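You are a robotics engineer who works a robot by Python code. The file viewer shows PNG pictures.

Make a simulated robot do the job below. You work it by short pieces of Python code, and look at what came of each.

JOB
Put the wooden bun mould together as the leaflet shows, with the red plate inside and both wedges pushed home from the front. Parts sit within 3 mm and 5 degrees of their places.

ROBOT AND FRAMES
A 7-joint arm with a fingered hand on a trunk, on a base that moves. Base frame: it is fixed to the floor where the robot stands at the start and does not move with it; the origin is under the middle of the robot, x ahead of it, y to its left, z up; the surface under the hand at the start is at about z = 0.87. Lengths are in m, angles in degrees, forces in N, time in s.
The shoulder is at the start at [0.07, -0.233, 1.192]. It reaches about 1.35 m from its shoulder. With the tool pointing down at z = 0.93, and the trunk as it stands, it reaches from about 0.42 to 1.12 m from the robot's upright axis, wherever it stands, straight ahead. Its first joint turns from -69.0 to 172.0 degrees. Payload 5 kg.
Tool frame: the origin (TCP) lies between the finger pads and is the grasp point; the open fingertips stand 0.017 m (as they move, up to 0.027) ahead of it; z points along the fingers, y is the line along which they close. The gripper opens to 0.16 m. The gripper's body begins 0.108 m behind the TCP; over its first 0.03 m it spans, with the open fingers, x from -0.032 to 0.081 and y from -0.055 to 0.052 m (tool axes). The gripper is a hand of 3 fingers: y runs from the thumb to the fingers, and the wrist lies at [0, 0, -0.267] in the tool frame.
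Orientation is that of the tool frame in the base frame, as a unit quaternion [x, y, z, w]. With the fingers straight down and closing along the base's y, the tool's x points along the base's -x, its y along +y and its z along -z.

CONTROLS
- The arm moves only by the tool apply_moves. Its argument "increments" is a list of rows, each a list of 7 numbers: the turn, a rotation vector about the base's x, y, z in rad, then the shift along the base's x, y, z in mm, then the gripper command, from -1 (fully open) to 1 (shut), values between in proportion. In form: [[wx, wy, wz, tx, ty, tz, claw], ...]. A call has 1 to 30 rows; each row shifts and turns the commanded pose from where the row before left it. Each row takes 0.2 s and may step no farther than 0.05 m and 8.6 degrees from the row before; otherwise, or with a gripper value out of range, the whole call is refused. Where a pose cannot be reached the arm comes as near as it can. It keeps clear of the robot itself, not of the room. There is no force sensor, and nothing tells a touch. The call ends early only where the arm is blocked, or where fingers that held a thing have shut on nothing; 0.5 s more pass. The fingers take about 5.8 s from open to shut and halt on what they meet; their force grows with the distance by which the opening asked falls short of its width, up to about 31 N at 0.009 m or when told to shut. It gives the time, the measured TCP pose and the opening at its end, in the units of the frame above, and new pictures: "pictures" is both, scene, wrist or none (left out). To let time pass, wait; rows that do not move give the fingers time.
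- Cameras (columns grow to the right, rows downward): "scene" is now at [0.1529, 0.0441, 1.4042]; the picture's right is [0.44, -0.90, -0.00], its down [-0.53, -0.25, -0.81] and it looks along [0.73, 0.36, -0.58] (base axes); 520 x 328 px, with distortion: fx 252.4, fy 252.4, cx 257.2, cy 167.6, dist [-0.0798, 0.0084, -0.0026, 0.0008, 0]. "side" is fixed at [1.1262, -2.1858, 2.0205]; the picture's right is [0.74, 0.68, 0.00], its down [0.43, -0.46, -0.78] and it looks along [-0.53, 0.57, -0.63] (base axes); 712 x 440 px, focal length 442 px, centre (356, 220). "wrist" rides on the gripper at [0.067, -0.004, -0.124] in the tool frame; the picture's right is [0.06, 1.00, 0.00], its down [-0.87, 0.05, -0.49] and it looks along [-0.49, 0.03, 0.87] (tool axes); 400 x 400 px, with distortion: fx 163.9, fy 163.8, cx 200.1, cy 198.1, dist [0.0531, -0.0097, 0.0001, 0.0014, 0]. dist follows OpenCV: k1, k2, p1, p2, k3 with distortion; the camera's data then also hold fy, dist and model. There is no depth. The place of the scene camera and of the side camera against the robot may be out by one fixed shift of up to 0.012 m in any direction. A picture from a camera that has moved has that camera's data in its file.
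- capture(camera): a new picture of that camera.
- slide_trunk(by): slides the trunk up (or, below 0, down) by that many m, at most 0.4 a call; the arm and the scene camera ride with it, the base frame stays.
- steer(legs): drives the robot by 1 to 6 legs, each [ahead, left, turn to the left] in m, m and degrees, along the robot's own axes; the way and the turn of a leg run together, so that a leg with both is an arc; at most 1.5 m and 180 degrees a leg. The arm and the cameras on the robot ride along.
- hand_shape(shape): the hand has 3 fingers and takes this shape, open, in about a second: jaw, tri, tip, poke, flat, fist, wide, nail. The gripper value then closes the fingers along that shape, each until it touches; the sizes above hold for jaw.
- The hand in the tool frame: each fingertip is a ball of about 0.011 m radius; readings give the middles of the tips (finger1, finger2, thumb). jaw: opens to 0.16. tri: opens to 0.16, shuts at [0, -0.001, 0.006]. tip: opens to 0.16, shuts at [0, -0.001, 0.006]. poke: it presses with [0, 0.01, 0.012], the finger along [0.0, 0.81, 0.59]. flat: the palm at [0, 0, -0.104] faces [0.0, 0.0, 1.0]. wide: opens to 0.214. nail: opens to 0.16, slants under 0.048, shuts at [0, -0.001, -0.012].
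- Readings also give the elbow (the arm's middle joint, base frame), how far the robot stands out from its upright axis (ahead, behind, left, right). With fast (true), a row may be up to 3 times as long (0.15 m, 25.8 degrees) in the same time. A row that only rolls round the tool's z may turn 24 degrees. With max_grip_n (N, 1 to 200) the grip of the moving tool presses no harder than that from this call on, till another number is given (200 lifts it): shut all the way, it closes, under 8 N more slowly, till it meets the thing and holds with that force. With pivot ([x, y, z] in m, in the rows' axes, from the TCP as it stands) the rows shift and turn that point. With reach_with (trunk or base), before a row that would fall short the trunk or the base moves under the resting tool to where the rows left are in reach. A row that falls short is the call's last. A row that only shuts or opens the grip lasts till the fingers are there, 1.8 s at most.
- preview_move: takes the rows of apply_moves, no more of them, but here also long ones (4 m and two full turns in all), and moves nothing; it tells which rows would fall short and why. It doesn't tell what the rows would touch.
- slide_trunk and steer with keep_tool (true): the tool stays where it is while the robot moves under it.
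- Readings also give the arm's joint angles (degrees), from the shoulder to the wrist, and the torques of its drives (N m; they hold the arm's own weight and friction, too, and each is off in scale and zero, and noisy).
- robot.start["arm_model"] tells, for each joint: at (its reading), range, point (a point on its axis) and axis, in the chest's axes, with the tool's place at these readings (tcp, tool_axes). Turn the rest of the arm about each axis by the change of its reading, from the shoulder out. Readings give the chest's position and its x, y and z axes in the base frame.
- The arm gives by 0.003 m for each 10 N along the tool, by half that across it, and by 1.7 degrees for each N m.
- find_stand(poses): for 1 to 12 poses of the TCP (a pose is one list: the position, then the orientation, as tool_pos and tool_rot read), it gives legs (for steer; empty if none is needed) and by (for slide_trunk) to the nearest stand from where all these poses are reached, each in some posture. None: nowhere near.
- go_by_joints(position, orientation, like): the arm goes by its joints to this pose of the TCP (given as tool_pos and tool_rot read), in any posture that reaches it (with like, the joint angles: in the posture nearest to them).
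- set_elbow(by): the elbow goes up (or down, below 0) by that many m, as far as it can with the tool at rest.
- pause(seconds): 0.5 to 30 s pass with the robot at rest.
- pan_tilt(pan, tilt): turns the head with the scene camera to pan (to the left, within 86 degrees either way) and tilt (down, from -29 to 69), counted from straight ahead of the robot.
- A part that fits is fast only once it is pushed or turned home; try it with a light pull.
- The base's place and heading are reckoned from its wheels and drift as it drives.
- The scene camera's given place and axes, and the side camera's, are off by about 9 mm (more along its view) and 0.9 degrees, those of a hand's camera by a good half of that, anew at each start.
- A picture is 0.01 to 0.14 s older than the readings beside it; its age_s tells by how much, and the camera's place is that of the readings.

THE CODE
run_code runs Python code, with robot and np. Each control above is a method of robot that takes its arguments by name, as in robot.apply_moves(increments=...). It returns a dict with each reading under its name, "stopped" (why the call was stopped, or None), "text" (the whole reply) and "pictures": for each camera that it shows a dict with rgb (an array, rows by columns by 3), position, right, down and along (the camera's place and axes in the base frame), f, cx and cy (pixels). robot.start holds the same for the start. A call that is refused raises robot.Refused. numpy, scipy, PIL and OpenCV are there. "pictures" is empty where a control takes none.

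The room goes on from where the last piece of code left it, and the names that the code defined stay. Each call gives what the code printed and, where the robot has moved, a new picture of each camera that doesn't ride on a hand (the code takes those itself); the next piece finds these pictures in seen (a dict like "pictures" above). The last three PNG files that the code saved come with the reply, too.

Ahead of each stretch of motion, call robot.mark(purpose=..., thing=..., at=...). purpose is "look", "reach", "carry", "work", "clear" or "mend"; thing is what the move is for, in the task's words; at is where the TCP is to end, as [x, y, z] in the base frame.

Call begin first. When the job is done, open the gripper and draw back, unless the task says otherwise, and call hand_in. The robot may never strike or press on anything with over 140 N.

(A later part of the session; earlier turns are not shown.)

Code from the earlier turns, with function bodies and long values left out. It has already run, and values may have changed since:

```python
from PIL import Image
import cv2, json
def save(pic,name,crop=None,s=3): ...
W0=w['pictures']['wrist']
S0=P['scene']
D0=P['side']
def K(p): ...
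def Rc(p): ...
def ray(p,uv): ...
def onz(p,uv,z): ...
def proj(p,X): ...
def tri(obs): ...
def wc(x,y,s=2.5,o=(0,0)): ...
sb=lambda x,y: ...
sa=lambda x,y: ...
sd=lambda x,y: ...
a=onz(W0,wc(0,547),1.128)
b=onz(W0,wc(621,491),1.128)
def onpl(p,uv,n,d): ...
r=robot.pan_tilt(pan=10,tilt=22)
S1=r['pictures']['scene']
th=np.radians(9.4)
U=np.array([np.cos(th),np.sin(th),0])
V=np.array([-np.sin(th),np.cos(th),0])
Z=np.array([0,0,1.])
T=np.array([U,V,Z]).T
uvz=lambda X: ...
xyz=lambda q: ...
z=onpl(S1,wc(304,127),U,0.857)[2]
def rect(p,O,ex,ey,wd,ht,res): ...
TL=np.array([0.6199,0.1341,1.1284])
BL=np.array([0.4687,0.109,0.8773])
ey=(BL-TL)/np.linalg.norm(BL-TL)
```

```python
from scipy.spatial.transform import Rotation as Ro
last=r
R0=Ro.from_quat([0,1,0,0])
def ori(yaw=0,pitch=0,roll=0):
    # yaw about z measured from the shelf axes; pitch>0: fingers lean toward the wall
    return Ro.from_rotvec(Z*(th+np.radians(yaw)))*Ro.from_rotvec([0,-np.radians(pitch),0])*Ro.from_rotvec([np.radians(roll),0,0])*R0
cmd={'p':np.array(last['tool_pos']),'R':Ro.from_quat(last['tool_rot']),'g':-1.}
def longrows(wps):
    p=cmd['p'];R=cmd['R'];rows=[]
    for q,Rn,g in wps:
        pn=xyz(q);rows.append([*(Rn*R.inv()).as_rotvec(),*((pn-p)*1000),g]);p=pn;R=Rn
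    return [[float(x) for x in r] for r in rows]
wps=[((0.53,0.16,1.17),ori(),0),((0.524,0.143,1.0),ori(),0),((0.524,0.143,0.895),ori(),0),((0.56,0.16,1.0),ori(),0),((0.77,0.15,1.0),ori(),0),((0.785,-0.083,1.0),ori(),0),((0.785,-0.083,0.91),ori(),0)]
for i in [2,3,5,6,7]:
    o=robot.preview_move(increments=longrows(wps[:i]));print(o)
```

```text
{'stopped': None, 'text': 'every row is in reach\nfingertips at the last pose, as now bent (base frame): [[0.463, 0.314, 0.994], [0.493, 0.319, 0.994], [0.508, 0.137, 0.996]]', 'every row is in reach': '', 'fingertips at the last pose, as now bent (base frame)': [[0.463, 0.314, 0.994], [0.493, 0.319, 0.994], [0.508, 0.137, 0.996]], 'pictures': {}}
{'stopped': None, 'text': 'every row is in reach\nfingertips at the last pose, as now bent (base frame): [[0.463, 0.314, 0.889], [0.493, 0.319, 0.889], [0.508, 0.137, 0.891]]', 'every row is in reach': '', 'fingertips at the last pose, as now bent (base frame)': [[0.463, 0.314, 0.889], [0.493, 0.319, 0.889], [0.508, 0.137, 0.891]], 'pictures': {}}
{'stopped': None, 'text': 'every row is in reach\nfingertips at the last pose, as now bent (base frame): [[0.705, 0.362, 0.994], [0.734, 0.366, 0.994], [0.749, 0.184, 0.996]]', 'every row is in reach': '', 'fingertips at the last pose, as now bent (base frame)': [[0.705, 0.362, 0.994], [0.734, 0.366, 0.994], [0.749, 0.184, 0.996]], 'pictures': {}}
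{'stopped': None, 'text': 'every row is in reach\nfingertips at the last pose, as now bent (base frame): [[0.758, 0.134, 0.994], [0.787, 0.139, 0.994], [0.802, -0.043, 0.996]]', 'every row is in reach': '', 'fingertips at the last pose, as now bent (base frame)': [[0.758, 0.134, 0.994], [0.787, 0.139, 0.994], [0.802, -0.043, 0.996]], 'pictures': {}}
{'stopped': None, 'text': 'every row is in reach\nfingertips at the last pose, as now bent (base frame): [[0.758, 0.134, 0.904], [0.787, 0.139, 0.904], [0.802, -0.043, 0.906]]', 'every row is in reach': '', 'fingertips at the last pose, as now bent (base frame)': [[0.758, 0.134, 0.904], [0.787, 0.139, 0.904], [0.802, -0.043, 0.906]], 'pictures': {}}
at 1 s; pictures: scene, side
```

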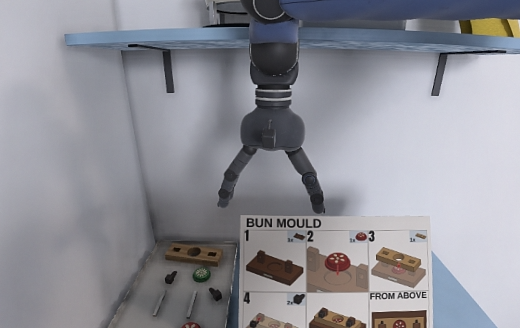

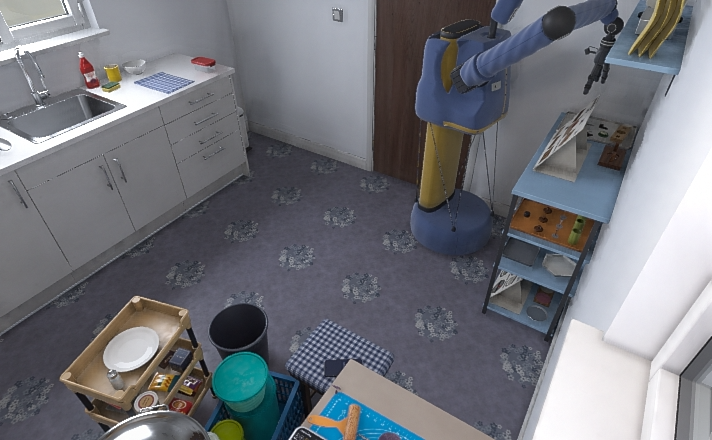

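```python
from scipy.optimize import least_squares
AM=robot.start['arm_model']
def fk(q,rd=None):
    rd=rd or last
    Rm=np.eye(3);t=np.zeros(3);pts=[]
    for i in range(7):
        p=np.array(AM['point'][i]);a=np.array(AM['axis'][i]);a=a/np.linalg.norm(a)
        pts.append(Rm@p+t)
        Ri=Ro.from_rotvec(a*np.radians(q[i]-AM['at'][i])).as_matrix()
        t=t+Rm@(p-Ri@p);Rm=Rm@Ri
    pts.append(Rm@np.array(AM['tcp'])+t)
    C=np.array(rd['chest axes']).T;c=np.array(rd['chest position'])
    return np.array(pts)@C.T+c, C@Rm@np.array(AM['tool_axes']).T
pts,Rm=fk(last['joint angles']);print(uvz(pts),Rm)
lo,hi=np.array(AM['range']).T
def ik(q,R,ez,q0):
    def f(x):
        pts,Rm=fk(x);return np.r_[(pts[-1]-xyz(q))*100,(Ro.from_matrix(Rm)*R.inv()).as_rotvec()*30,(pts[3,2]-ez)*3]
    s=least_squares(f,np.clip(q0,lo+.1,hi-.1),bounds=(lo,hi));return s.x
for q in [(0.524,0.143,1.0),(0.524,0.143,0.895),(0.77,0.19,0.9),(0.77,0.15,1.0),(0.785,-0.083,1.0),(0.785,-0.083,0.91)]:
    for ez in [1.1,1.35,1.6]:
        x=ik(q,ori(),ez,last['joint angles']);pts,_=fk(x);print(q,np.round(x),uvz(pts[3]),uvz(pts[4]))
```

```text
[[ 0.0444 -0.1556  1.1921]
 [ 0.03   -0.2425  1.1922]
 [ 0.1427 -0.3096  1.2979]
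 [ 0.4212 -0.4324  1.5496]
 [ 0.5213 -0.0187  1.5367]
 [ 0.5809 -0.0246  1.4639]
 [ 0.5809 -0.0246  1.4089]
 [ 0.5811 -0.0247  1.1972]] [[-1.     -0.0014  0.0006]
 [-0.0014  1.     -0.0007]
 [-0.0006 -0.0007 -1.    ]]
(0.524, 0.143, 1.0) [110.  -1. -88. 113. -84.  19. 105.] [ 0.5572 -0.2857  1.3846] [0.4943 0.1344 1.3555]
(0.524, 0.143, 1.0) [110.  -1. -88. 113. -84.  19. 105.] [ 0.557  -0.2854  1.3852] [0.4942 0.1347 1.3557]
(0.524, 0.143, 1.0) [ 139.   -6. -115.  116.  -41.   31.  115.] [ 0.417  -0.2147  1.6   ] [0.4794 0.1221 1.3471]
(0.524, 0.143, 0.895) [100.  -2. -92. 113. -84.   9. 106.] [ 0.5827 -0.2792  1.2924] [0.5102 0.1387 1.2547]
(0.524, 0.143, 0.895) [107.  -2. -98. 114. -75.  12. 107.] [ 0.5695 -0.2727  1.35  ] [0.5052 0.1371 1.2539]
(0.524, 0.143, 0.895) [ 144.  -19. -132.  117.  -17.   25.  122.] [ 0.3883 -0.0936  1.6   ] [0.491  0.1219 1.2475]
(0.77, 0.19, 0.9) [101. -10. -98.  72. -84.  13.  73.] [ 0.5818 -0.1941  1.2924] [0.749  0.196  1.2582]
(0.77, 0.19, 0.9) [ 108.  -12. -108.   75.  -74.   23.   77.] [ 0.5669 -0.1816  1.35  ] [0.7344 0.1978 1.2536]
(0.77, 0.19, 0.9) [ 130.  -23. -141.   82.  -24.   43.  106.] [ 0.473  -0.0711  1.4942] [0.7081 0.1723 1.2357]
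(0.77, 0.15, 1.0) [110.  -7. -99.  76. -84.  22.  73.] [ 0.5605 -0.2269  1.3798] [0.7356 0.1603 1.3536]
(0.77, 0.15, 1.0) [110.  -7. -99.  76. -84.  23.  73.] [ 0.5603 -0.2265  1.3803] [0.7355 0.1606 1.3538]
(0.77, 0.15, 1.0) [ 141.  -22. -147.   86.   -9.   50.  113.] [ 0.4105 -0.07    1.5694] [0.7036 0.122  1.3276]
(0.785, -0.083, 1.0) [ 111.   14. -102.   89.  -84.   20.   64.] [ 0.5264 -0.4271  1.3828] [ 0.7552 -0.0691  1.3548]
(0.785, -0.083, 1.0) [ 111.   14. -102.   89.  -84.   20.   64.] [ 0.5264 -0.4267  1.3833] [ 0.7553 -0.0688  1.355 ]
(0.785, -0.083, 1.0) [ 138.   -2. -147.   96.  -28.   43.   88.] [ 0.4314 -0.2673  1.586 ] [ 0.7211 -0.0805  1.336 ]
(0.785, -0.083, 0.91) [102.  15. -99.  89. -84.  12.  65.] [ 0.5462 -0.4372  1.304 ] [ 0.7672 -0.075   1.2687]
(0.785, -0.083, 0.91) [ 108.   14. -108.   91.  -77.   17.   67.] [ 0.5381 -0.4263  1.35  ] [ 0.7596 -0.0722  1.2668]
(0.785, -0.083, 0.91) [ 131.   -2. -147.   96.  -29.   35.   88.] [ 0.4753 -0.273   1.5351] [ 0.7304 -0.0807  1.2535]
at 1 s; pictures: none, as the robot has not moved
```

```python
from scipy.interpolate import PchipInterpolator
from scipy.spatial.transform import Slerp
LOG=[]
gw=lambda w: float(np.clip(1-2*w/0.16,-1,1))
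def mkrows(wps,step=0.025,rstep=6.0,ease=True):
    Ps=np.array([cmd['p']]+[xyz(w[0]) for w in wps]);Rs=[cmd['R']]+[w[1] for w in wps];gs=[w[2] for w in wps]
    d=[max(np.linalg.norm(Ps[i+1]-Ps[i])/step,np.degrees((Rs[i+1]*Rs[i].inv()).magnitude())/rstep,1e-3) for i in range(len(wps))]
    s=np.r_[0,np.cumsum(d)];f=PchipInterpolator(s,Ps@T);sl=Slerp(s,Ro.concatenate(Rs))
    n=int(np.ceil(s[-1]))
    v=np.ones(n)
    if ease and n>=3: v=np.r_[0.4,0.8,np.ones(n-2),0.65,0.3]
    ss=np.minimum(np.cumsum(v)/v.sum()*s[-1],s[-1])
    rows=[];p=cmd['p'];R=cmd['R']
    for x in ss:
        pn=xyz(f(x));Rn=sl(x);g=gs[min(np.searchsorted(s,x-1e-9)-1,len(gs)-1)]
        rows.append([float(a) for a in [*(Rn*R.inv()).as_rotvec(),*((pn-p)*1000),g]]);p=pn;R=Rn
    return rows,p,R,gs[-1]
def rep(r):
    global last
    last=r
    Rm=Ro.from_quat(r['tool_rot'])
    print('stopped',r['stopped'],'t',r['clock'],'uvz',uvz(r['tool_pos']),'cmd',uvz(cmd['p']),'rot err',np.degrees((Rm*cmd['R'].inv()).as_rotvec())@T,'w',r['width'])
    print(' tips',r['fingertips'],'elbow',uvz(r['elbow']),'q',r['joint angles'],'tau',r['joint torques'],'chest',r['chest position'],r['robot x, y, heading'])
    if 'wrist' in r['pictures']:
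        LOG.append(r);print(' log',len(LOG)-1)
def go(wps,step=0.025,rstep=6.0,pictures='both',ease=True,**kw):
    rows,p,R,g=mkrows(wps,step,rstep,ease)
    assert len(rows)<=30,len(rows)
    r=robot.apply_moves(increments=rows,pictures=pictures,**kw)
    cmd.update(p=p,R=R,g=g);rep(r)
    if r['stopped']: print(r['text'])
    return r
robot.mark(purpose="reach",thing="red plate",at=[0.494,0.227,0.895])
r=go([((0.555,0.07,1.175),ori(-3),gw(.085)),((0.526,0.14,1.07),ori(),gw(.085))],step=0.03)
print(r['text'])
save(r['pictures']['wrist'],'a.png',None,2.5)
```

```text
stopped None t 4.2 uvz [0.5254 0.1413 1.0694] cmd [0.526 0.14  1.07 ] rot err [-0.0188 -0.2284 -0.2247] w 0.0846
 tips [[0.0145, 0.0519, 0.0058], [-0.0145, 0.0523, 0.0056], [0.0003, -0.0552, 0.0056]] elbow [ 0.4522 -0.2722  1.5649] q [132.7, -0.2, -101.3, 113.4, -60.9, 33.9, 109.1] tau [31.98, 9.08, 14.7, -11.61, 0.08, 0.0, -0.3] chest [0.0049, -0.0006, 1.1909] [0.0006, -0.0001, 0.3]
 log 0
clock: 4.2
tool_pos: [0.4953, 0.2252, 1.0694]
tool_rot: [-0.08, 0.997, 0.0, 0.002]
width: 0.0846
shape: jaw
fingertips: [[0.0145, 0.0519, 0.0058], [-0.0145, 0.0523, 0.0056], [0.0003, -0.0552, 0.0056]]
joint angles: [132.7, -0.2, -101.3, 113.4, -60.9, 33.9, 109.1]
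joint torques: [31.98, 9.08, 14.7, -11.61, 0.08, 0.0, -0.3]
elbow: [0.4906, -0.1947, 1.5649]
joints allow a turn about the tool's z of: [60.0, -290.0]
trunk travel left (down, up): [-0.582, 0.358]
robot x, y, heading: [0.0006, -0.0001, 0.3]
stands out: [0.586, 0.28, 0.317, 0.306]
chest position: [0.0049, -0.0006, 1.1909]
chest axes: [[1.0, 0.0, -0.0037], [0.0, 1.0, 0.0009], [0.0037, -0.0009, 1.0]]
head pan, tilt: [10.0, 22.1]
at 4 s; pictures: scene, side, a.png
```

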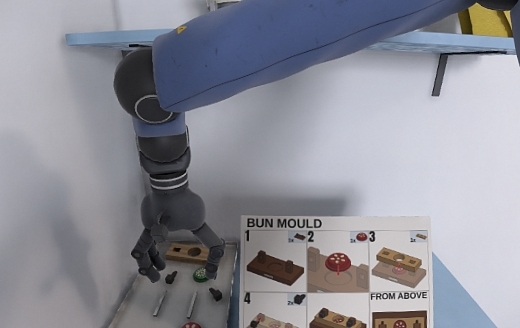

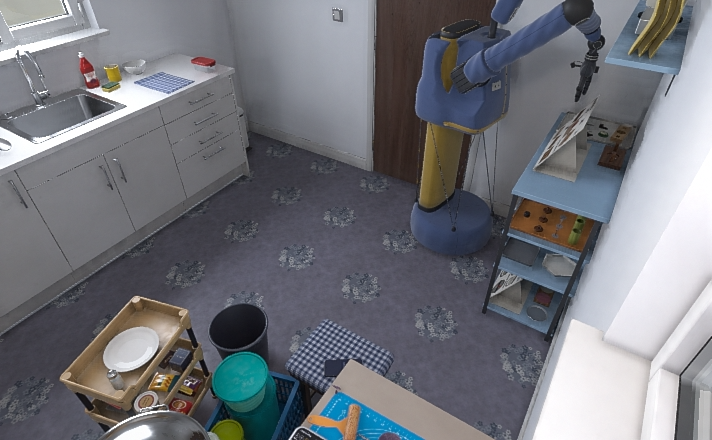

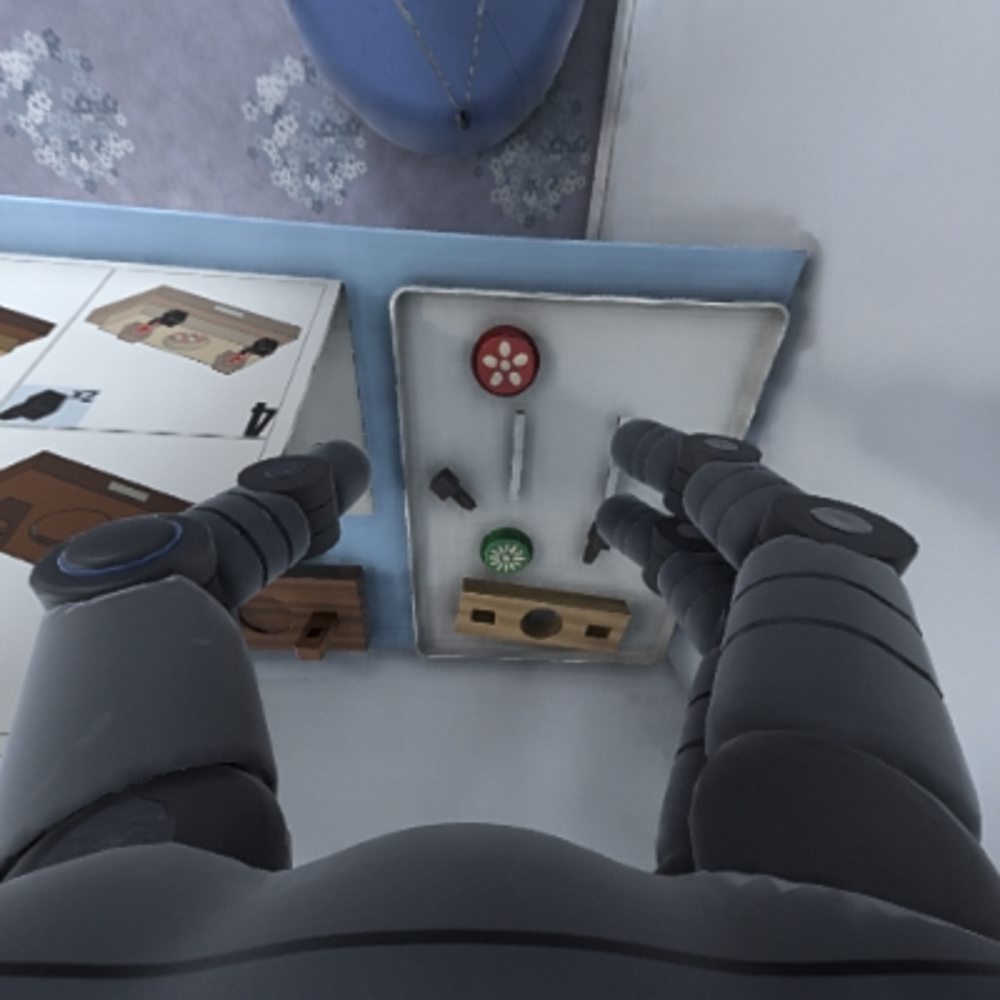

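```python
W1=LOG[0]['pictures']['wrist']
from PIL import ImageDraw
def top(p,z,uc,vc,hu,hv,res=0.0002,name=None,gamma=0.7,grid=0.01,marks=()):
    # view from above: wall side up, left is left
    im=rect(p,xyz((uc+hu,vc+hv,z)),-V,-U,2*hv,2*hu,res)
    im=(255*(im/255.)**gamma).astype(np.uint8)
    I=Image.fromarray(im);d=ImageDraw.Draw(I)
    if grid:
        us=np.arange(np.ceil((uc-hu)/grid),(uc+hu)/grid)*grid;vs=np.arange(np.ceil((vc-hv)/grid),(vc+hv)/grid)*grid
        for u in us:
            y=(uc+hu-u)/res;d.text((0,y-5),'%.0f'%(u*1000),fill=(255,255,0))
            for v in vs:
                x=(vc+hv-v)/res;d.line([x-2,y,x+2,y],fill=(0,255,255));d.line([x,y-2,x,y+2],fill=(0,255,255))
        for v in vs: d.text(((vc+hv-v)/res-8,0),'%.0f'%(v*1000),fill=(255,255,0))
    if name: I.save(name)
    return I
def zoom(p,name,box,s,gamma=0.7,lines=(),gain=1):
    im=np.clip(255*gain*(p['rgb']/255.)**gamma,0,255).astype(np.uint8)
    I=Image.fromarray(im).crop(box);I=I.resize((int(I.width*s),int(I.height*s)),Image.BICUBIC);d=ImageDraw.Draw(I)
    for L,c in lines:
        q=(proj(p,np.array(L)@T.T)-np.array(box[:2])+.5)*s-.5
        d.line([tuple(x) for x in q],fill=c)
    if name: I.save(name)
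    return I
print(tri([(W0,wc(689,238)),(W1,wc(505,366))]), uvz(tri([(W0,wc(689,238)),(W1,wc(505,366))])[0]))
print(tri([(W0,wc(677,428)),(W1,wc(507,555))]))
top(W1,0.89,0.525,0.145,0.04,0.04,0.0001,'a.png')
top(W1,0.89,0.72,0.1,0.14,0.22,0.0003,'b.png',grid=0.02)
zoom(W1,'c.png',(90,175,270,275),7)
```

```text
(array([0.4933, 0.2271, 0.8886]), [array([0. , 0.1]), array([-0. , -0.1])]) [0.5238 0.1435 0.8886]
(array([0.6672, 0.2697, 0.8809]), [array([-0.1, -0. ]), array([0. , 0.1])])
at 4 s; pictures: a.png, b.png, c.png
```

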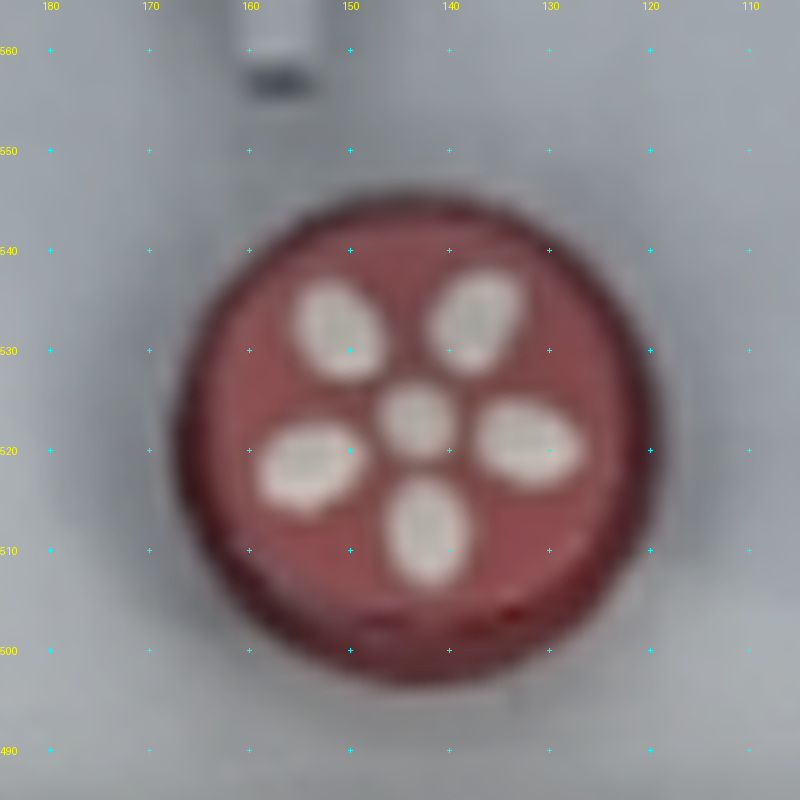

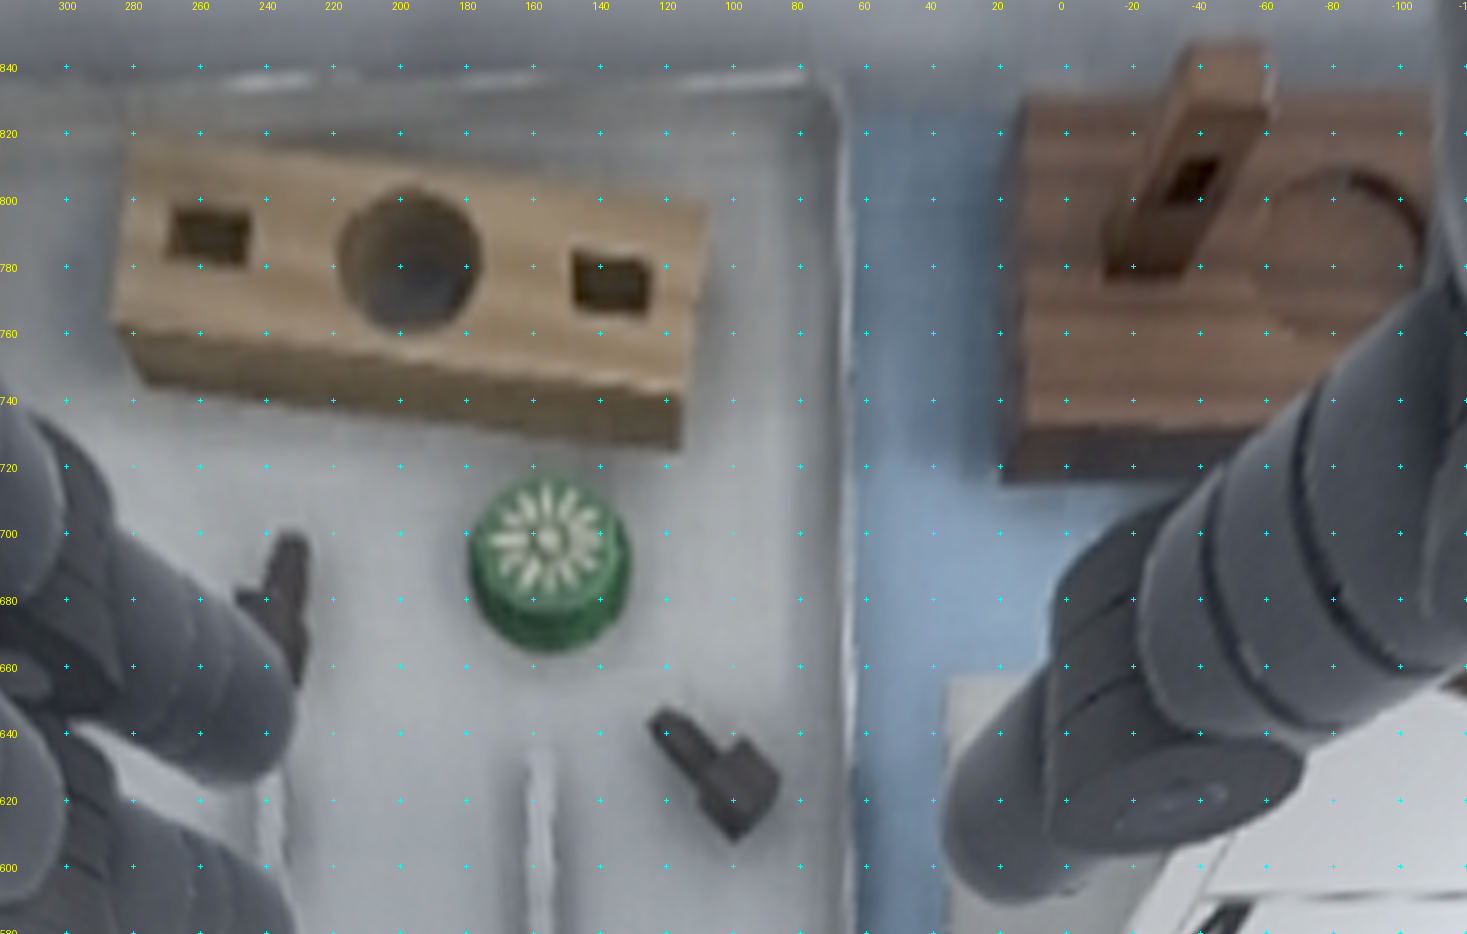

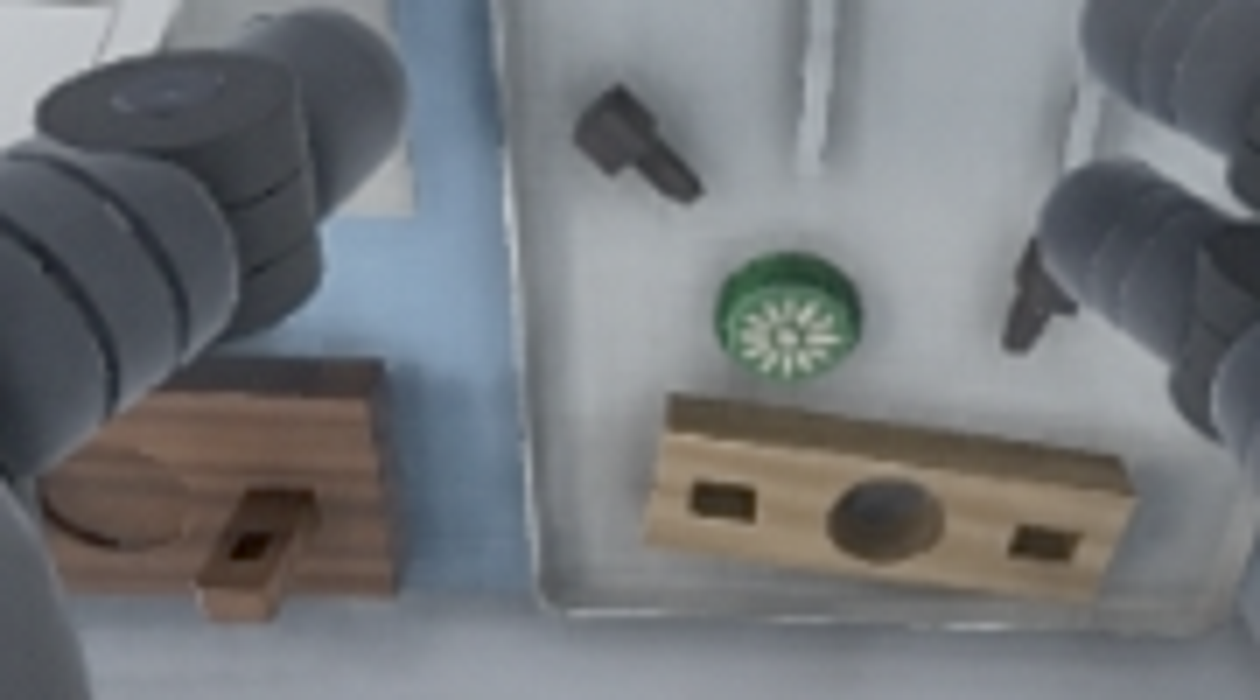

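```python
r=go([((0.524,0.143,0.945),ori(-12.5),gw(.07))],step=0.025)
W2=r['pictures']['wrist']
save(W2,'a.png',None,2.5)
top(W2,0.889,0.525,0.145,0.04,0.04,0.0001,'b.png')
```

```text
stopped None t 6.2 uvz [0.522  0.1442 0.9453] cmd [0.524 0.143 0.945] rot err [ 0.      0.     -0.1077] w 0.0701
 tips [[0.0147, 0.0459, 0.006], [-0.0156, 0.0462, 0.0059], [-0.0001, -0.0469, 0.0049]] elbow [ 0.5075 -0.2474  1.4929] q [123.4, -3.6, -106.0, 115.9, -59.2, 22.1, 124.1] tau [35.21, 8.05, 16.47, -8.34, 0.25, -0.05, -0.29] chest [0.0054, -0.0004, 1.1908] [0.0006, -0.0001, 0.3]
 log 1
at 6 s; pictures: scene, side, a.png, b.png
```

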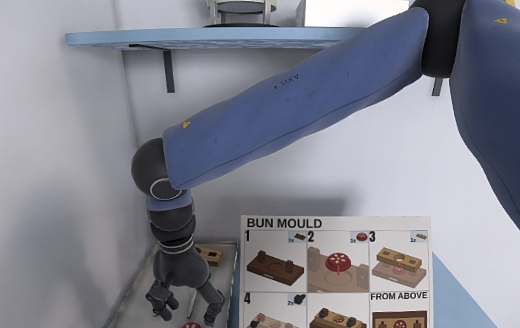

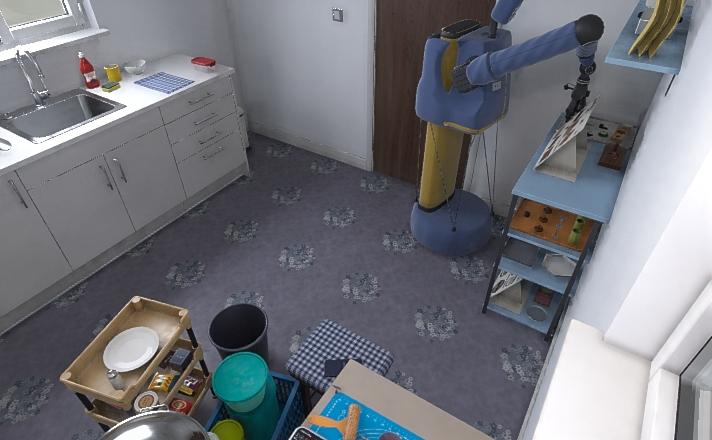

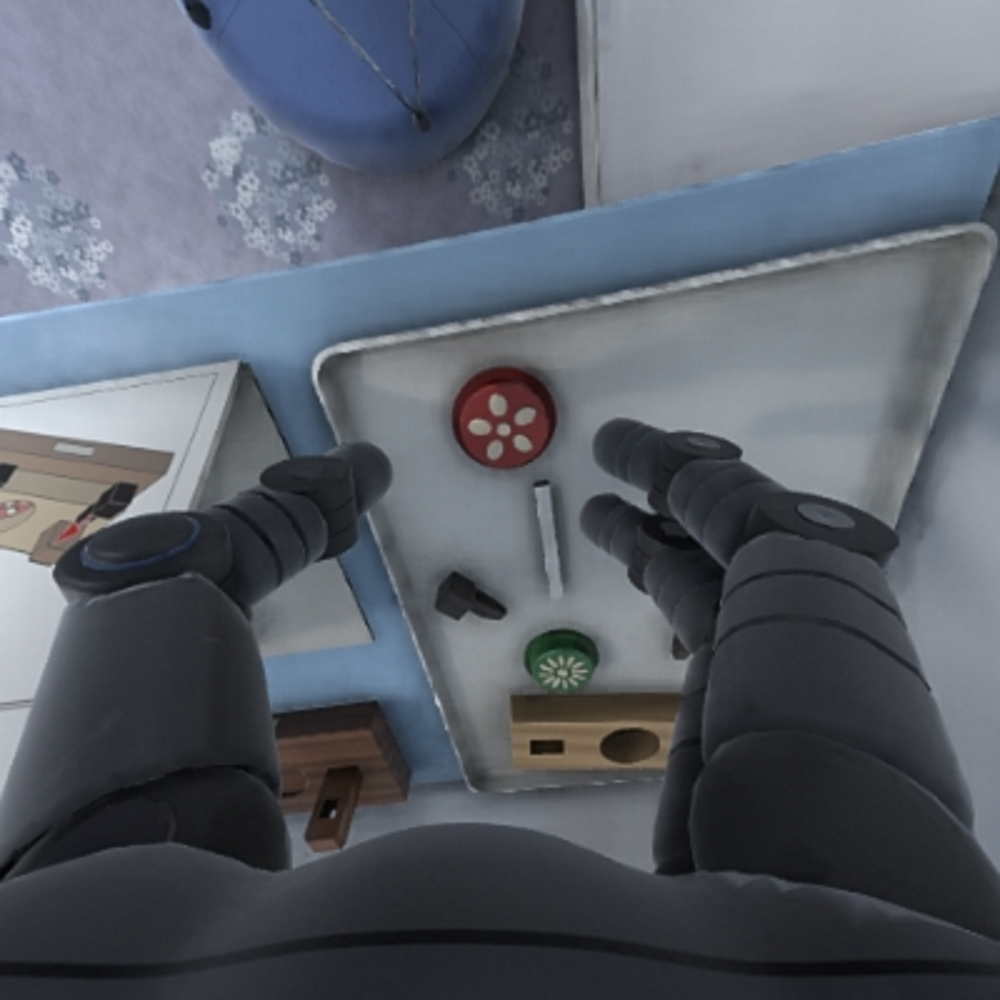

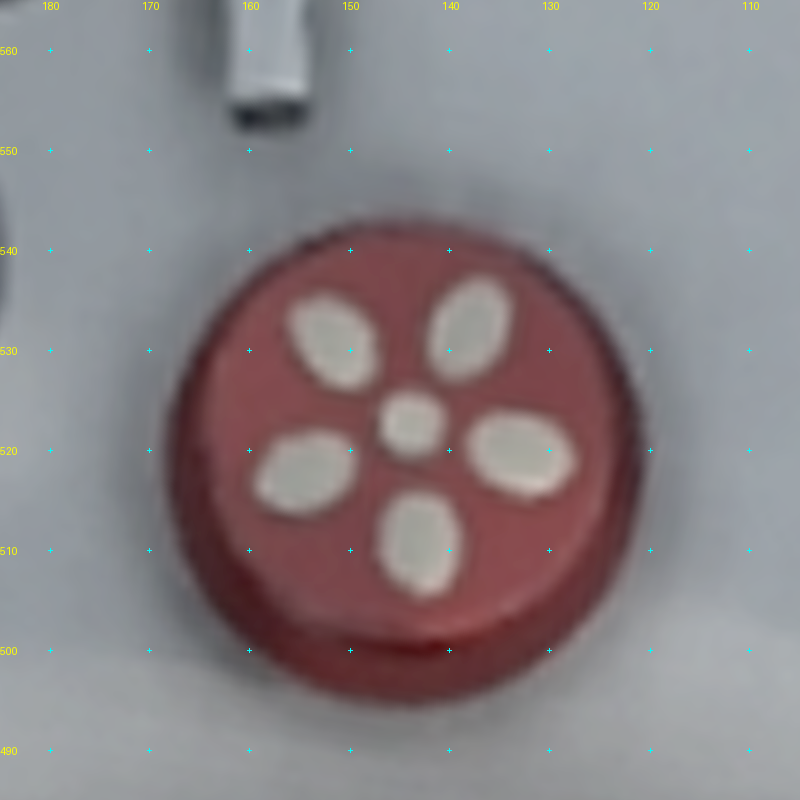

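```python
def pose(r): return np.array(r['tool_pos']),Ro.from_quat(r['tool_rot']).as_matrix()
def ball(p,C,rad=0.011):
    o=np.array(p['position']);d=C-o;D=np.linalg.norm(d);d/=D
    a=np.cross(d,[1,0,0]);a/=np.linalg.norm(a);b=np.cross(d,a);t=np.linspace(0,2*np.pi,60)
    return uvz(C-d*rad**2/D+rad*np.sqrt(1-rad**2/D**2)*(np.outer(np.cos(t),a)+np.outer(np.sin(t),b)))
def tipl(r,p):
    t,Rm=pose(r);return [(ball(p,t+Rm@np.array(x)),(255,255,0)) for x in r['fingertips']]
ims=[zoom(p,None,(60,155,330,230),5,0.6,tipl(rr,p)) for rr,p in [(robot.start,W0),(LOG[0],W1),(LOG[1],W2)]]
def stack(ims,name,ax=0): Image.fromarray(np.concatenate([np.array(i) for i in ims],ax)).save(name)
stack(ims,'a.png')
for rr,p in [(robot.start,W0),(LOG[0],W1),(LOG[1],W2)]:
    t,Rm=pose(rr);print((p['position']-t)@Rm,Ro.from_matrix(Rm.T@Rc(p)).as_rotvec())
X,e=tri([(W0,wc(689,238)),(W1,wc(505,366)),(W2,wc(503,430))]);print(uvz(X),e)
X,e=tri([(W0,wc(677,428)),(W1,wc(507,555)),(W2,wc(562,672))]);print(uvz(X),e)
X,e=tri([(W0,wc(657,490)),(W1,wc(483,616)),(W2,wc(546,746))]);print(uvz(X),e)
zoom(W2,'b.png',(160,135,260,290),8,0.6)
```

```text
[ 0.0653 -0.0041 -0.1256] [-0.4129 -0.3891  1.4718]
[ 0.0665 -0.0057 -0.1269] [-0.4138 -0.3833  1.4731]
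[ 0.066  -0.0054 -0.1256] [-0.4116 -0.3872  1.471 ]
[0.5238 0.1436 0.8878] [array([-0.,  0.]), array([ 0. , -0.2]), array([0.1, 0.3])]
[0.7005 0.1562 0.8849] [array([ 0.2, -0.1]), array([-0.2,  0.5]), array([-0.1, -0.6])]
[0.7729 0.1373 0.892 ] [array([-0.3, -0.2]), array([0.2, 0.2]), array([0.1, 0.1])]
at 6 s; pictures: a.png, b.png
```

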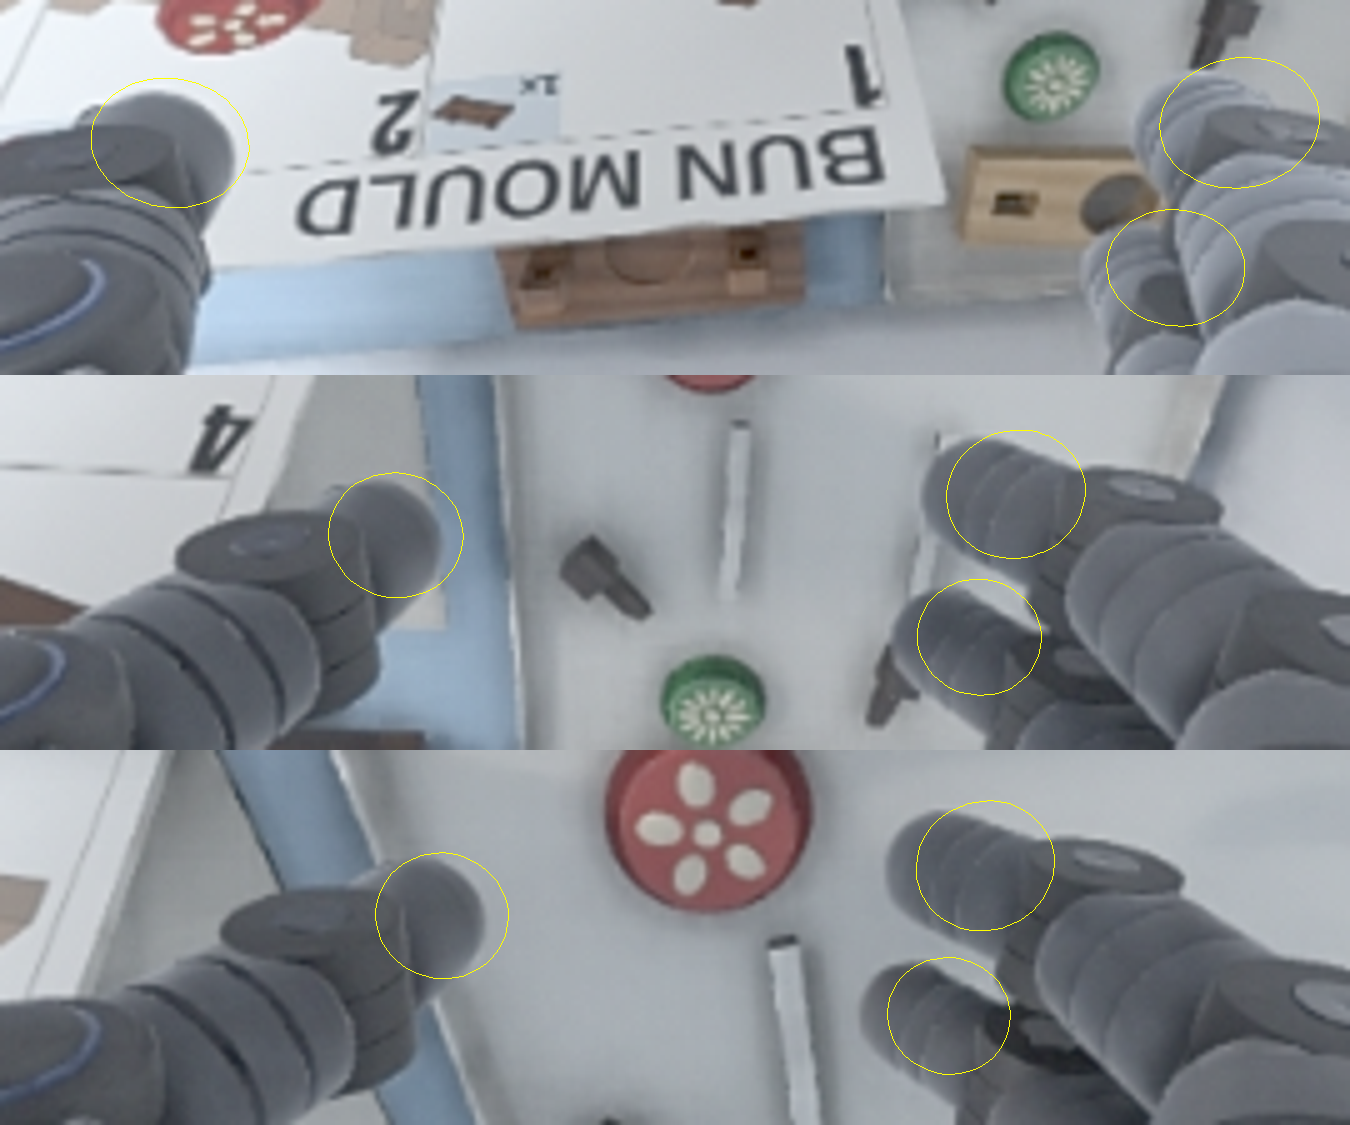

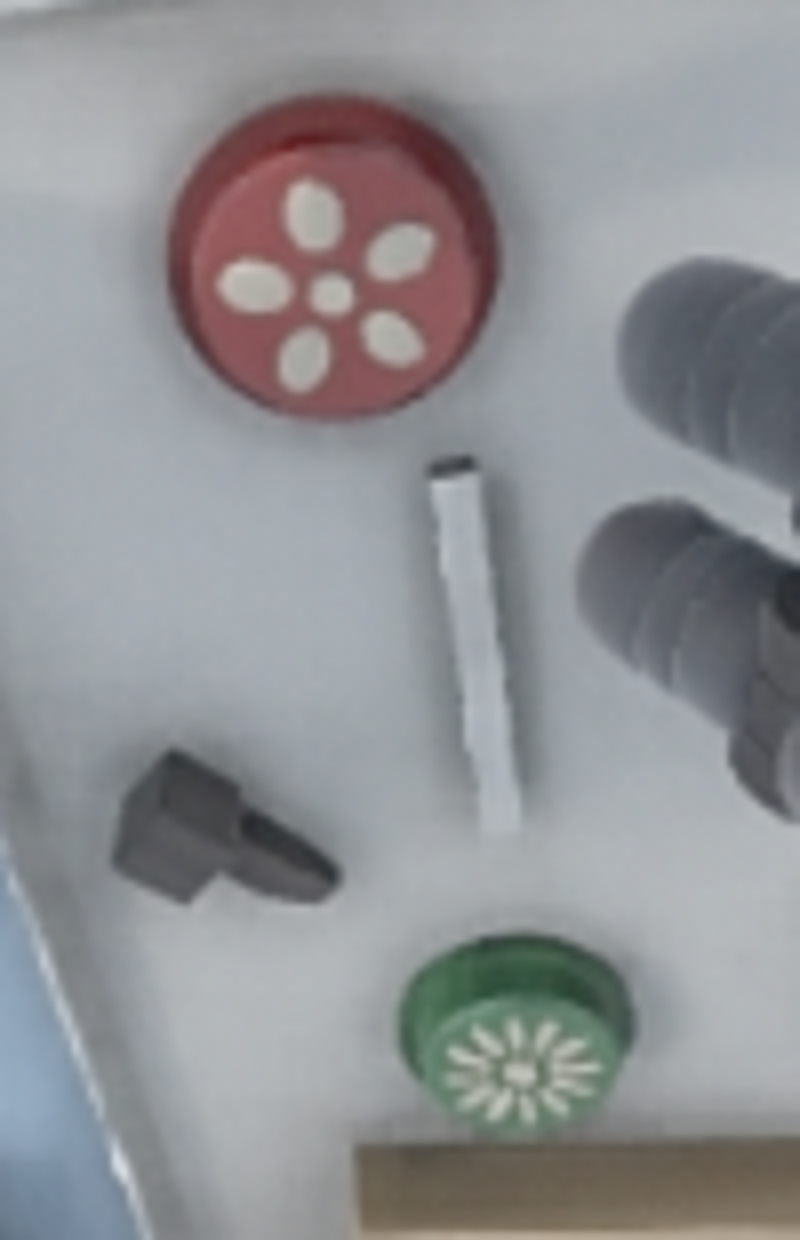

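```python
from scipy.ndimage import map_coordinates, gaussian_filter1d
def adj(p,c):
    q=dict(p);Rm=Rc(p);q['position']=np.array(p['position'])+Rm@np.array(c[:3]);Rn=Rm@Ro.from_rotvec(c[3:6]).as_matrix()
    q['right'],q['down'],q['along']=Rn.T;return q
def samp(img,xy): return np.stack([map_coordinates(img[...,k].astype(float),[xy[...,1],xy[...,0]],order=3,mode='nearest') for k in range(3)],-1)
def edges(p,pts,nrm,rng=2.5):
    t=np.arange(-rng-1,rng+1.01,0.1);xy=pts[:,None]+nrm[:,None]*t[None,:,None]
    v=samp(p['rgb'],xy);g=np.linalg.norm(gaussian_filter1d(v,4,axis=1,order=1),axis=2)*10
    g2=g[:,10:-10];k=g2.argmax(1);ok=(k>0)&(k<g2.shape[1]-1)
    return pts+nrm*t[k+10][:,None],g2.max(1)*ok
def rays(p,uv):
    n=cv2.undistortPointsIter(np.array(uv,float).reshape(-1,1,2),K(p),np.array(p['dist'],float),None,None,(3,100,1e-10))[:,0]
    r=np.c_[n,np.ones(len(n))];return r/np.linalg.norm(r,axis=1)[:,None]
CAL=np.array([0.0043,-0.001,0,0,0,0.])
views=[(robot.start,W0),(LOG[0],W1),(LOG[1],W2)]
def tipedges(rr,p,cal,rad=0.0105):
    out=[];t,Rm=pose(rr);q=adj(p,cal)
    for j,x in enumerate(rr['fingertips']):
        C=t+Rm@np.array(x);b=proj(q,ball(q,C,rad)@T.T);c=proj(q,C)[0];n=b-c;n/=np.linalg.norm(n,axis=1)[:,None]
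        d=proj(q,C+Rm[:,2]*0.005)[0]-c;d/=np.linalg.norm(d);m=n@d>0.1
        e,g=edges(p,b[m],n[m]);out.append(e[g>20])
    return out
TE=[tipedges(rr,p,CAL) for rr,p in views]
print([[len(e) for e in te] for te in TE])
sift=cv2.SIFT_create(contrastThreshold=0.01)
def feats(p):
    g=cv2.cvtColor(p['rgb'],cv2.COLOR_RGB2GRAY);g=cv2.resize(g,None,fx=2,fy=2,interpolation=cv2.INTER_CUBIC)
    k,d=sift.detectAndCompute(g,None);return (np.array([x.pt for x in k])-0.25+.5)/2-.5,d
def match(pa,pb,cal):
    ka,da=feats(pa);kb,db=feats(pb);out=[]
    for m,n in cv2.BFMatcher().knnMatch(da,db,k=2):
        if m.distance<0.75*n.distance and np.linalg.norm(ka[m.queryIdx]-kb[m.trainIdx])>3:
            X,e=tri([(adj(pa,cal),ka[m.queryIdx]),(adj(pb,cal),kb[m.trainIdx])])
            if np.abs(e).max()<1.5 and -0.3<X[2]<1.14: out.append((ka[m.queryIdx],kb[m.trainIdx],X))
    return out
M={(i,j):match(views[i][1],views[j][1],CAL) for i,j in [(0,1),(1,2),(0,2)]}
print({k:len(v) for k,v in M.items()})
def bundle(views,TE,M,show=True):
    n=len(views)
    MR={k:(rays(views[k[0]][1],[m[0] for m in v]),rays(views[k[1]][1],[m[1] for m in v])) for k,v in M.items() if len(v)}
    TR=[[rays(views[i][1],e) if len(e) else None for e in te] for i,te in enumerate(TE)]
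    rel=[((p['position']-pose(rr)[0])@pose(rr)[1],pose(rr)[1].T@Rc(p)) for rr,p in views]
    mt=np.mean([a for a,b in rel],0);mR=Ro.from_matrix([b for a,b in rel]).mean().as_matrix()
    def f(x):
        cal=x[:6];rad=x[6];res=[cal[:3]/0.004,cal[3:]/np.radians(0.4),[(rad-0.011)/0.0007]]
        cams=[]
        for i in range(n):
            d=x[7+6*i:13+6*i];res+=[d[:3]/0.0006,d[3:]/np.radians(0.12)];q=adj(views[i][1],cal+d);cams.append((q['position'],Rc(q)))
        o=mt+mR@cal[:3];Rn=mR@Ro.from_rotvec(cal[3:]).as_matrix()
        for i,tr in enumerate(TR):
            for j,e in enumerate(tr):
                if e is None: continue
                C=(np.array(views[i][0]['fingertips'][j])-o)@Rn
                res.append((np.linalg.norm(np.cross(e,C),axis=1)-rad)/0.0005/np.sqrt(len(e)/2.5))
        for (i,j),(a,b) in MR.items():
            A=a@cams[i][1].T;B=b@cams[j][1].T;t=cams[j][0]-cams[i][0];t/=np.linalg.norm(t)
            na=np.cross(t,A);nb=np.cross(t,B)
            res.append((na*B).sum(1)/np.sqrt((na**2).sum(1)+(nb**2).sum(1))*164/0.3)
        return np.concatenate(res)
    x0=np.r_[CAL,0.011,np.zeros(6*n)]
    s=least_squares(f,x0,x_scale=0.001,loss='soft_l1',f_scale=1.5)
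    sd_=np.sqrt(np.diag(np.linalg.inv(s.jac.T@s.jac)))
    if show: print('cal mm',s.x[:3]*1000,'deg',np.degrees(s.x[3:6]),'rad',s.x[6],'sd',sd_[:3]*1000,np.degrees(sd_[3:6]),'rms',np.sqrt(np.mean(s.fun**2)));print(s.x[7:].reshape(-1,6)*[1000,1000,1000,57.3,57.3,57.3])
    return s.x,mt,mR
x,mt,mR=bundle(views,TE,M);CAL=x[:6]
C0,C1,C2=[adj(views[i][1],CAL+x[7+6*i:13+6*i]) for i in range(3)]
X,e=tri([(C0,wc(689,238)),(C1,wc(505,366)),(C2,wc(503,430))]);print(uvz(X),e)
X,e=tri([(C0,wc(677,428)),(C1,wc(507,555)),(C2,wc(562,672))]);print(uvz(X),e)
X,e=tri([(C0,wc(657,490)),(C1,wc(483,616)),(C2,wc(546,746))]);print(uvz(X),e)
X,e=tri([(C1,wc(372,514)),(C2,wc(373,642))]);print('stand corner',uvz(X),e)
X,e=tri([(C1,wc(670,394,7,(90,175))),(C2,wc(357,1148,8,(160,135)))]);print('board bottom corner',uvz(X),e)
stack([zoom(p,None,(60,155,330,230),5,0.6,tipl(rr,p)) for rr,p in [(robot.start,C0),(LOG[0],C1),(LOG[1],C2)]],'a.png')
```

```text
[[24, 24, 20], [29, 28, 27], [29, 28, 27]]
{(0, 1): 168, (1, 2): 406, (0, 2): 171}
cal mm [ 4.5099 -1.095  -1.9669] deg [-0.0004  0.0097 -0.0895] rad 0.010792833782437313 sd [0.6561 0.6181 0.617 ] [0.2055 0.2138 0.1149] rms 0.4957526831131181
[[-0.1436 -0.0107  0.0446  0.0525 -0.0346 -0.0509]
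 [ 0.5317  0.157   0.1475 -0.0706  0.0109 -0.0413]
 [-0.3808 -0.0626 -0.1436  0.0037  0.0266  0.0981]]
[0.5221 0.148  0.8887] [array([0.2, 0.3]), array([-0.2, -0.3]), array([-0.1, -0.1])]
[0.6984 0.1608 0.8865] [array([0.5, 0. ]), array([-0.5,  0.4]), array([-0.1, -0.8])]
[0.7707 0.142  0.8936] [array([-0., -0.]), array([-0.1, -0. ]), array([0.2, 0. ])]
stand corner [0.6684 0.0338 0.8713] [array([0., 0.]), array([-0.1, -0. ])]
board bottom corner [0.74   0.1206 0.8725] [array([-0., -0.]), array([0., 0.])]
at 6 s; pictures: a.png
```

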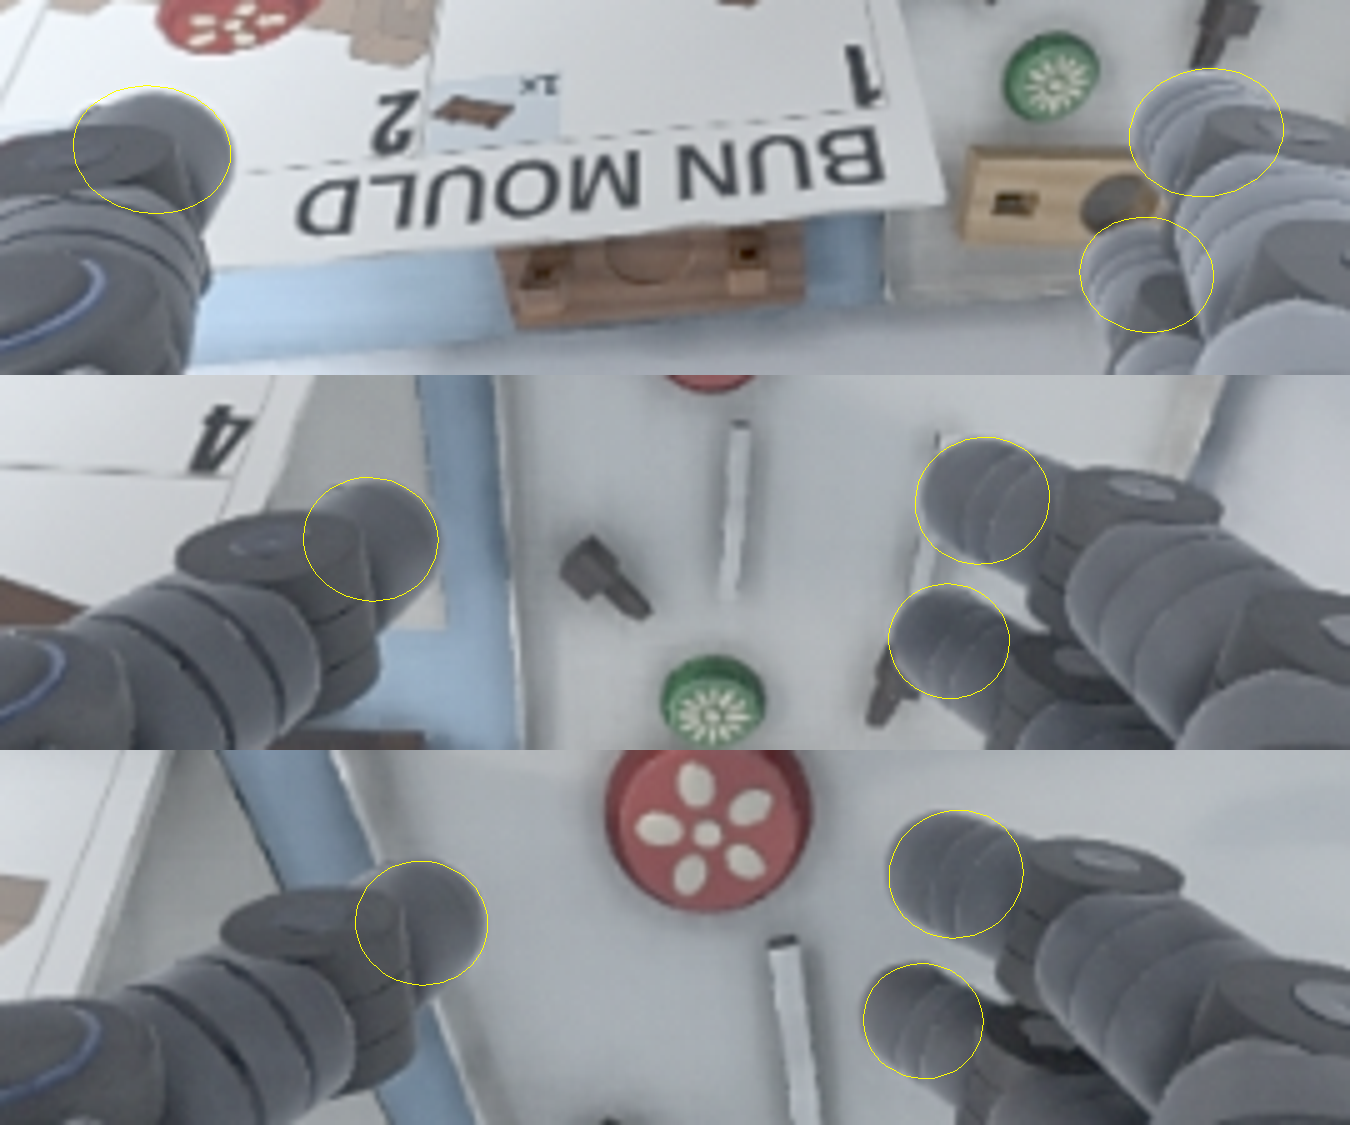

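```python
def circ(u,v,z,r,a0=0,a1=360,n=48):
    t=np.radians(np.linspace(a0,a1,n));return np.c_[u+r*np.cos(t),v+r*np.sin(t),np.full(n,z)]
def seg(a,b,n=10,m=0.1): 
    t=np.linspace(m,1-m,n)[:,None];return np.array(a)*(1-t)+np.array(b)*t
def fit(model,x0,sig,iters=(2.5,1.5,1.0),gmin=6,show=True):
    # model(x) -> list of (pic, Nx3 uvz curve)
    x0=np.array(x0,float);x=x0.copy();sig=np.array(sig,float)
    for rng in iters:
        obs=[]
        for p,L in model(x):
            q=proj(p,L@T.T);t=np.gradient(q,axis=0);n=np.c_[-t[:,1],t[:,0]];n/=np.linalg.norm(n,axis=1)[:,None]
            e,g=edges(p,q,n,rng);obs.append((e,n,g>gmin))
        def f(y):
            return np.concatenate([(y-x0)/sig]+[(((proj(p,L@T.T)-e)*n).sum(1))[m]/0.4 for (p,L),(e,n,m) in zip(model(y),obs)])
        s=least_squares(f,x,x_scale=sig,loss='soft_l1');x=s.x
    sdv=np.sqrt(np.diag(np.linalg.inv(s.jac.T@s.jac)))
    if show: print('fit',x,'\n sd',sdv,'rms px',0.4*np.sqrt(np.mean(s.fun**2)),[int(m.sum()) for e,n,m in obs])
    return x
def mplate(x):
    u,v,zt,r1,zb,r2=x
    return [(C2,circ(u,v,zt,r1,50,310)),(C2,circ(u,v,zb,r2,100,260)),(C1,circ(u,v,zt,r1,50,310)),(C1,circ(u,v,zb,r2,100,260))]
xp=fit(mplate,[0.522,0.148,0.888,0.0208,0.873,0.025],[.01]*6,iters=(1.5,1,1))
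zoom(C2,'a.png',(170,135,235,195),14,0.6,[(L,(255,255,0)) for p,L in mplate(xp) if p is C2])
zoom(C2,'b.png',(165,220,250,285),14,0.6)
```

```text
fit [0.5224 0.1484 0.8852 0.0214 0.8734 0.0259] 
 sd [0.0005 0.0001 0.0015 0.0002 0.0015 0.0002] rms px 0.2906670517357911 [40, 48, 32, 48]
at 6 s; pictures: a.png, b.png
```

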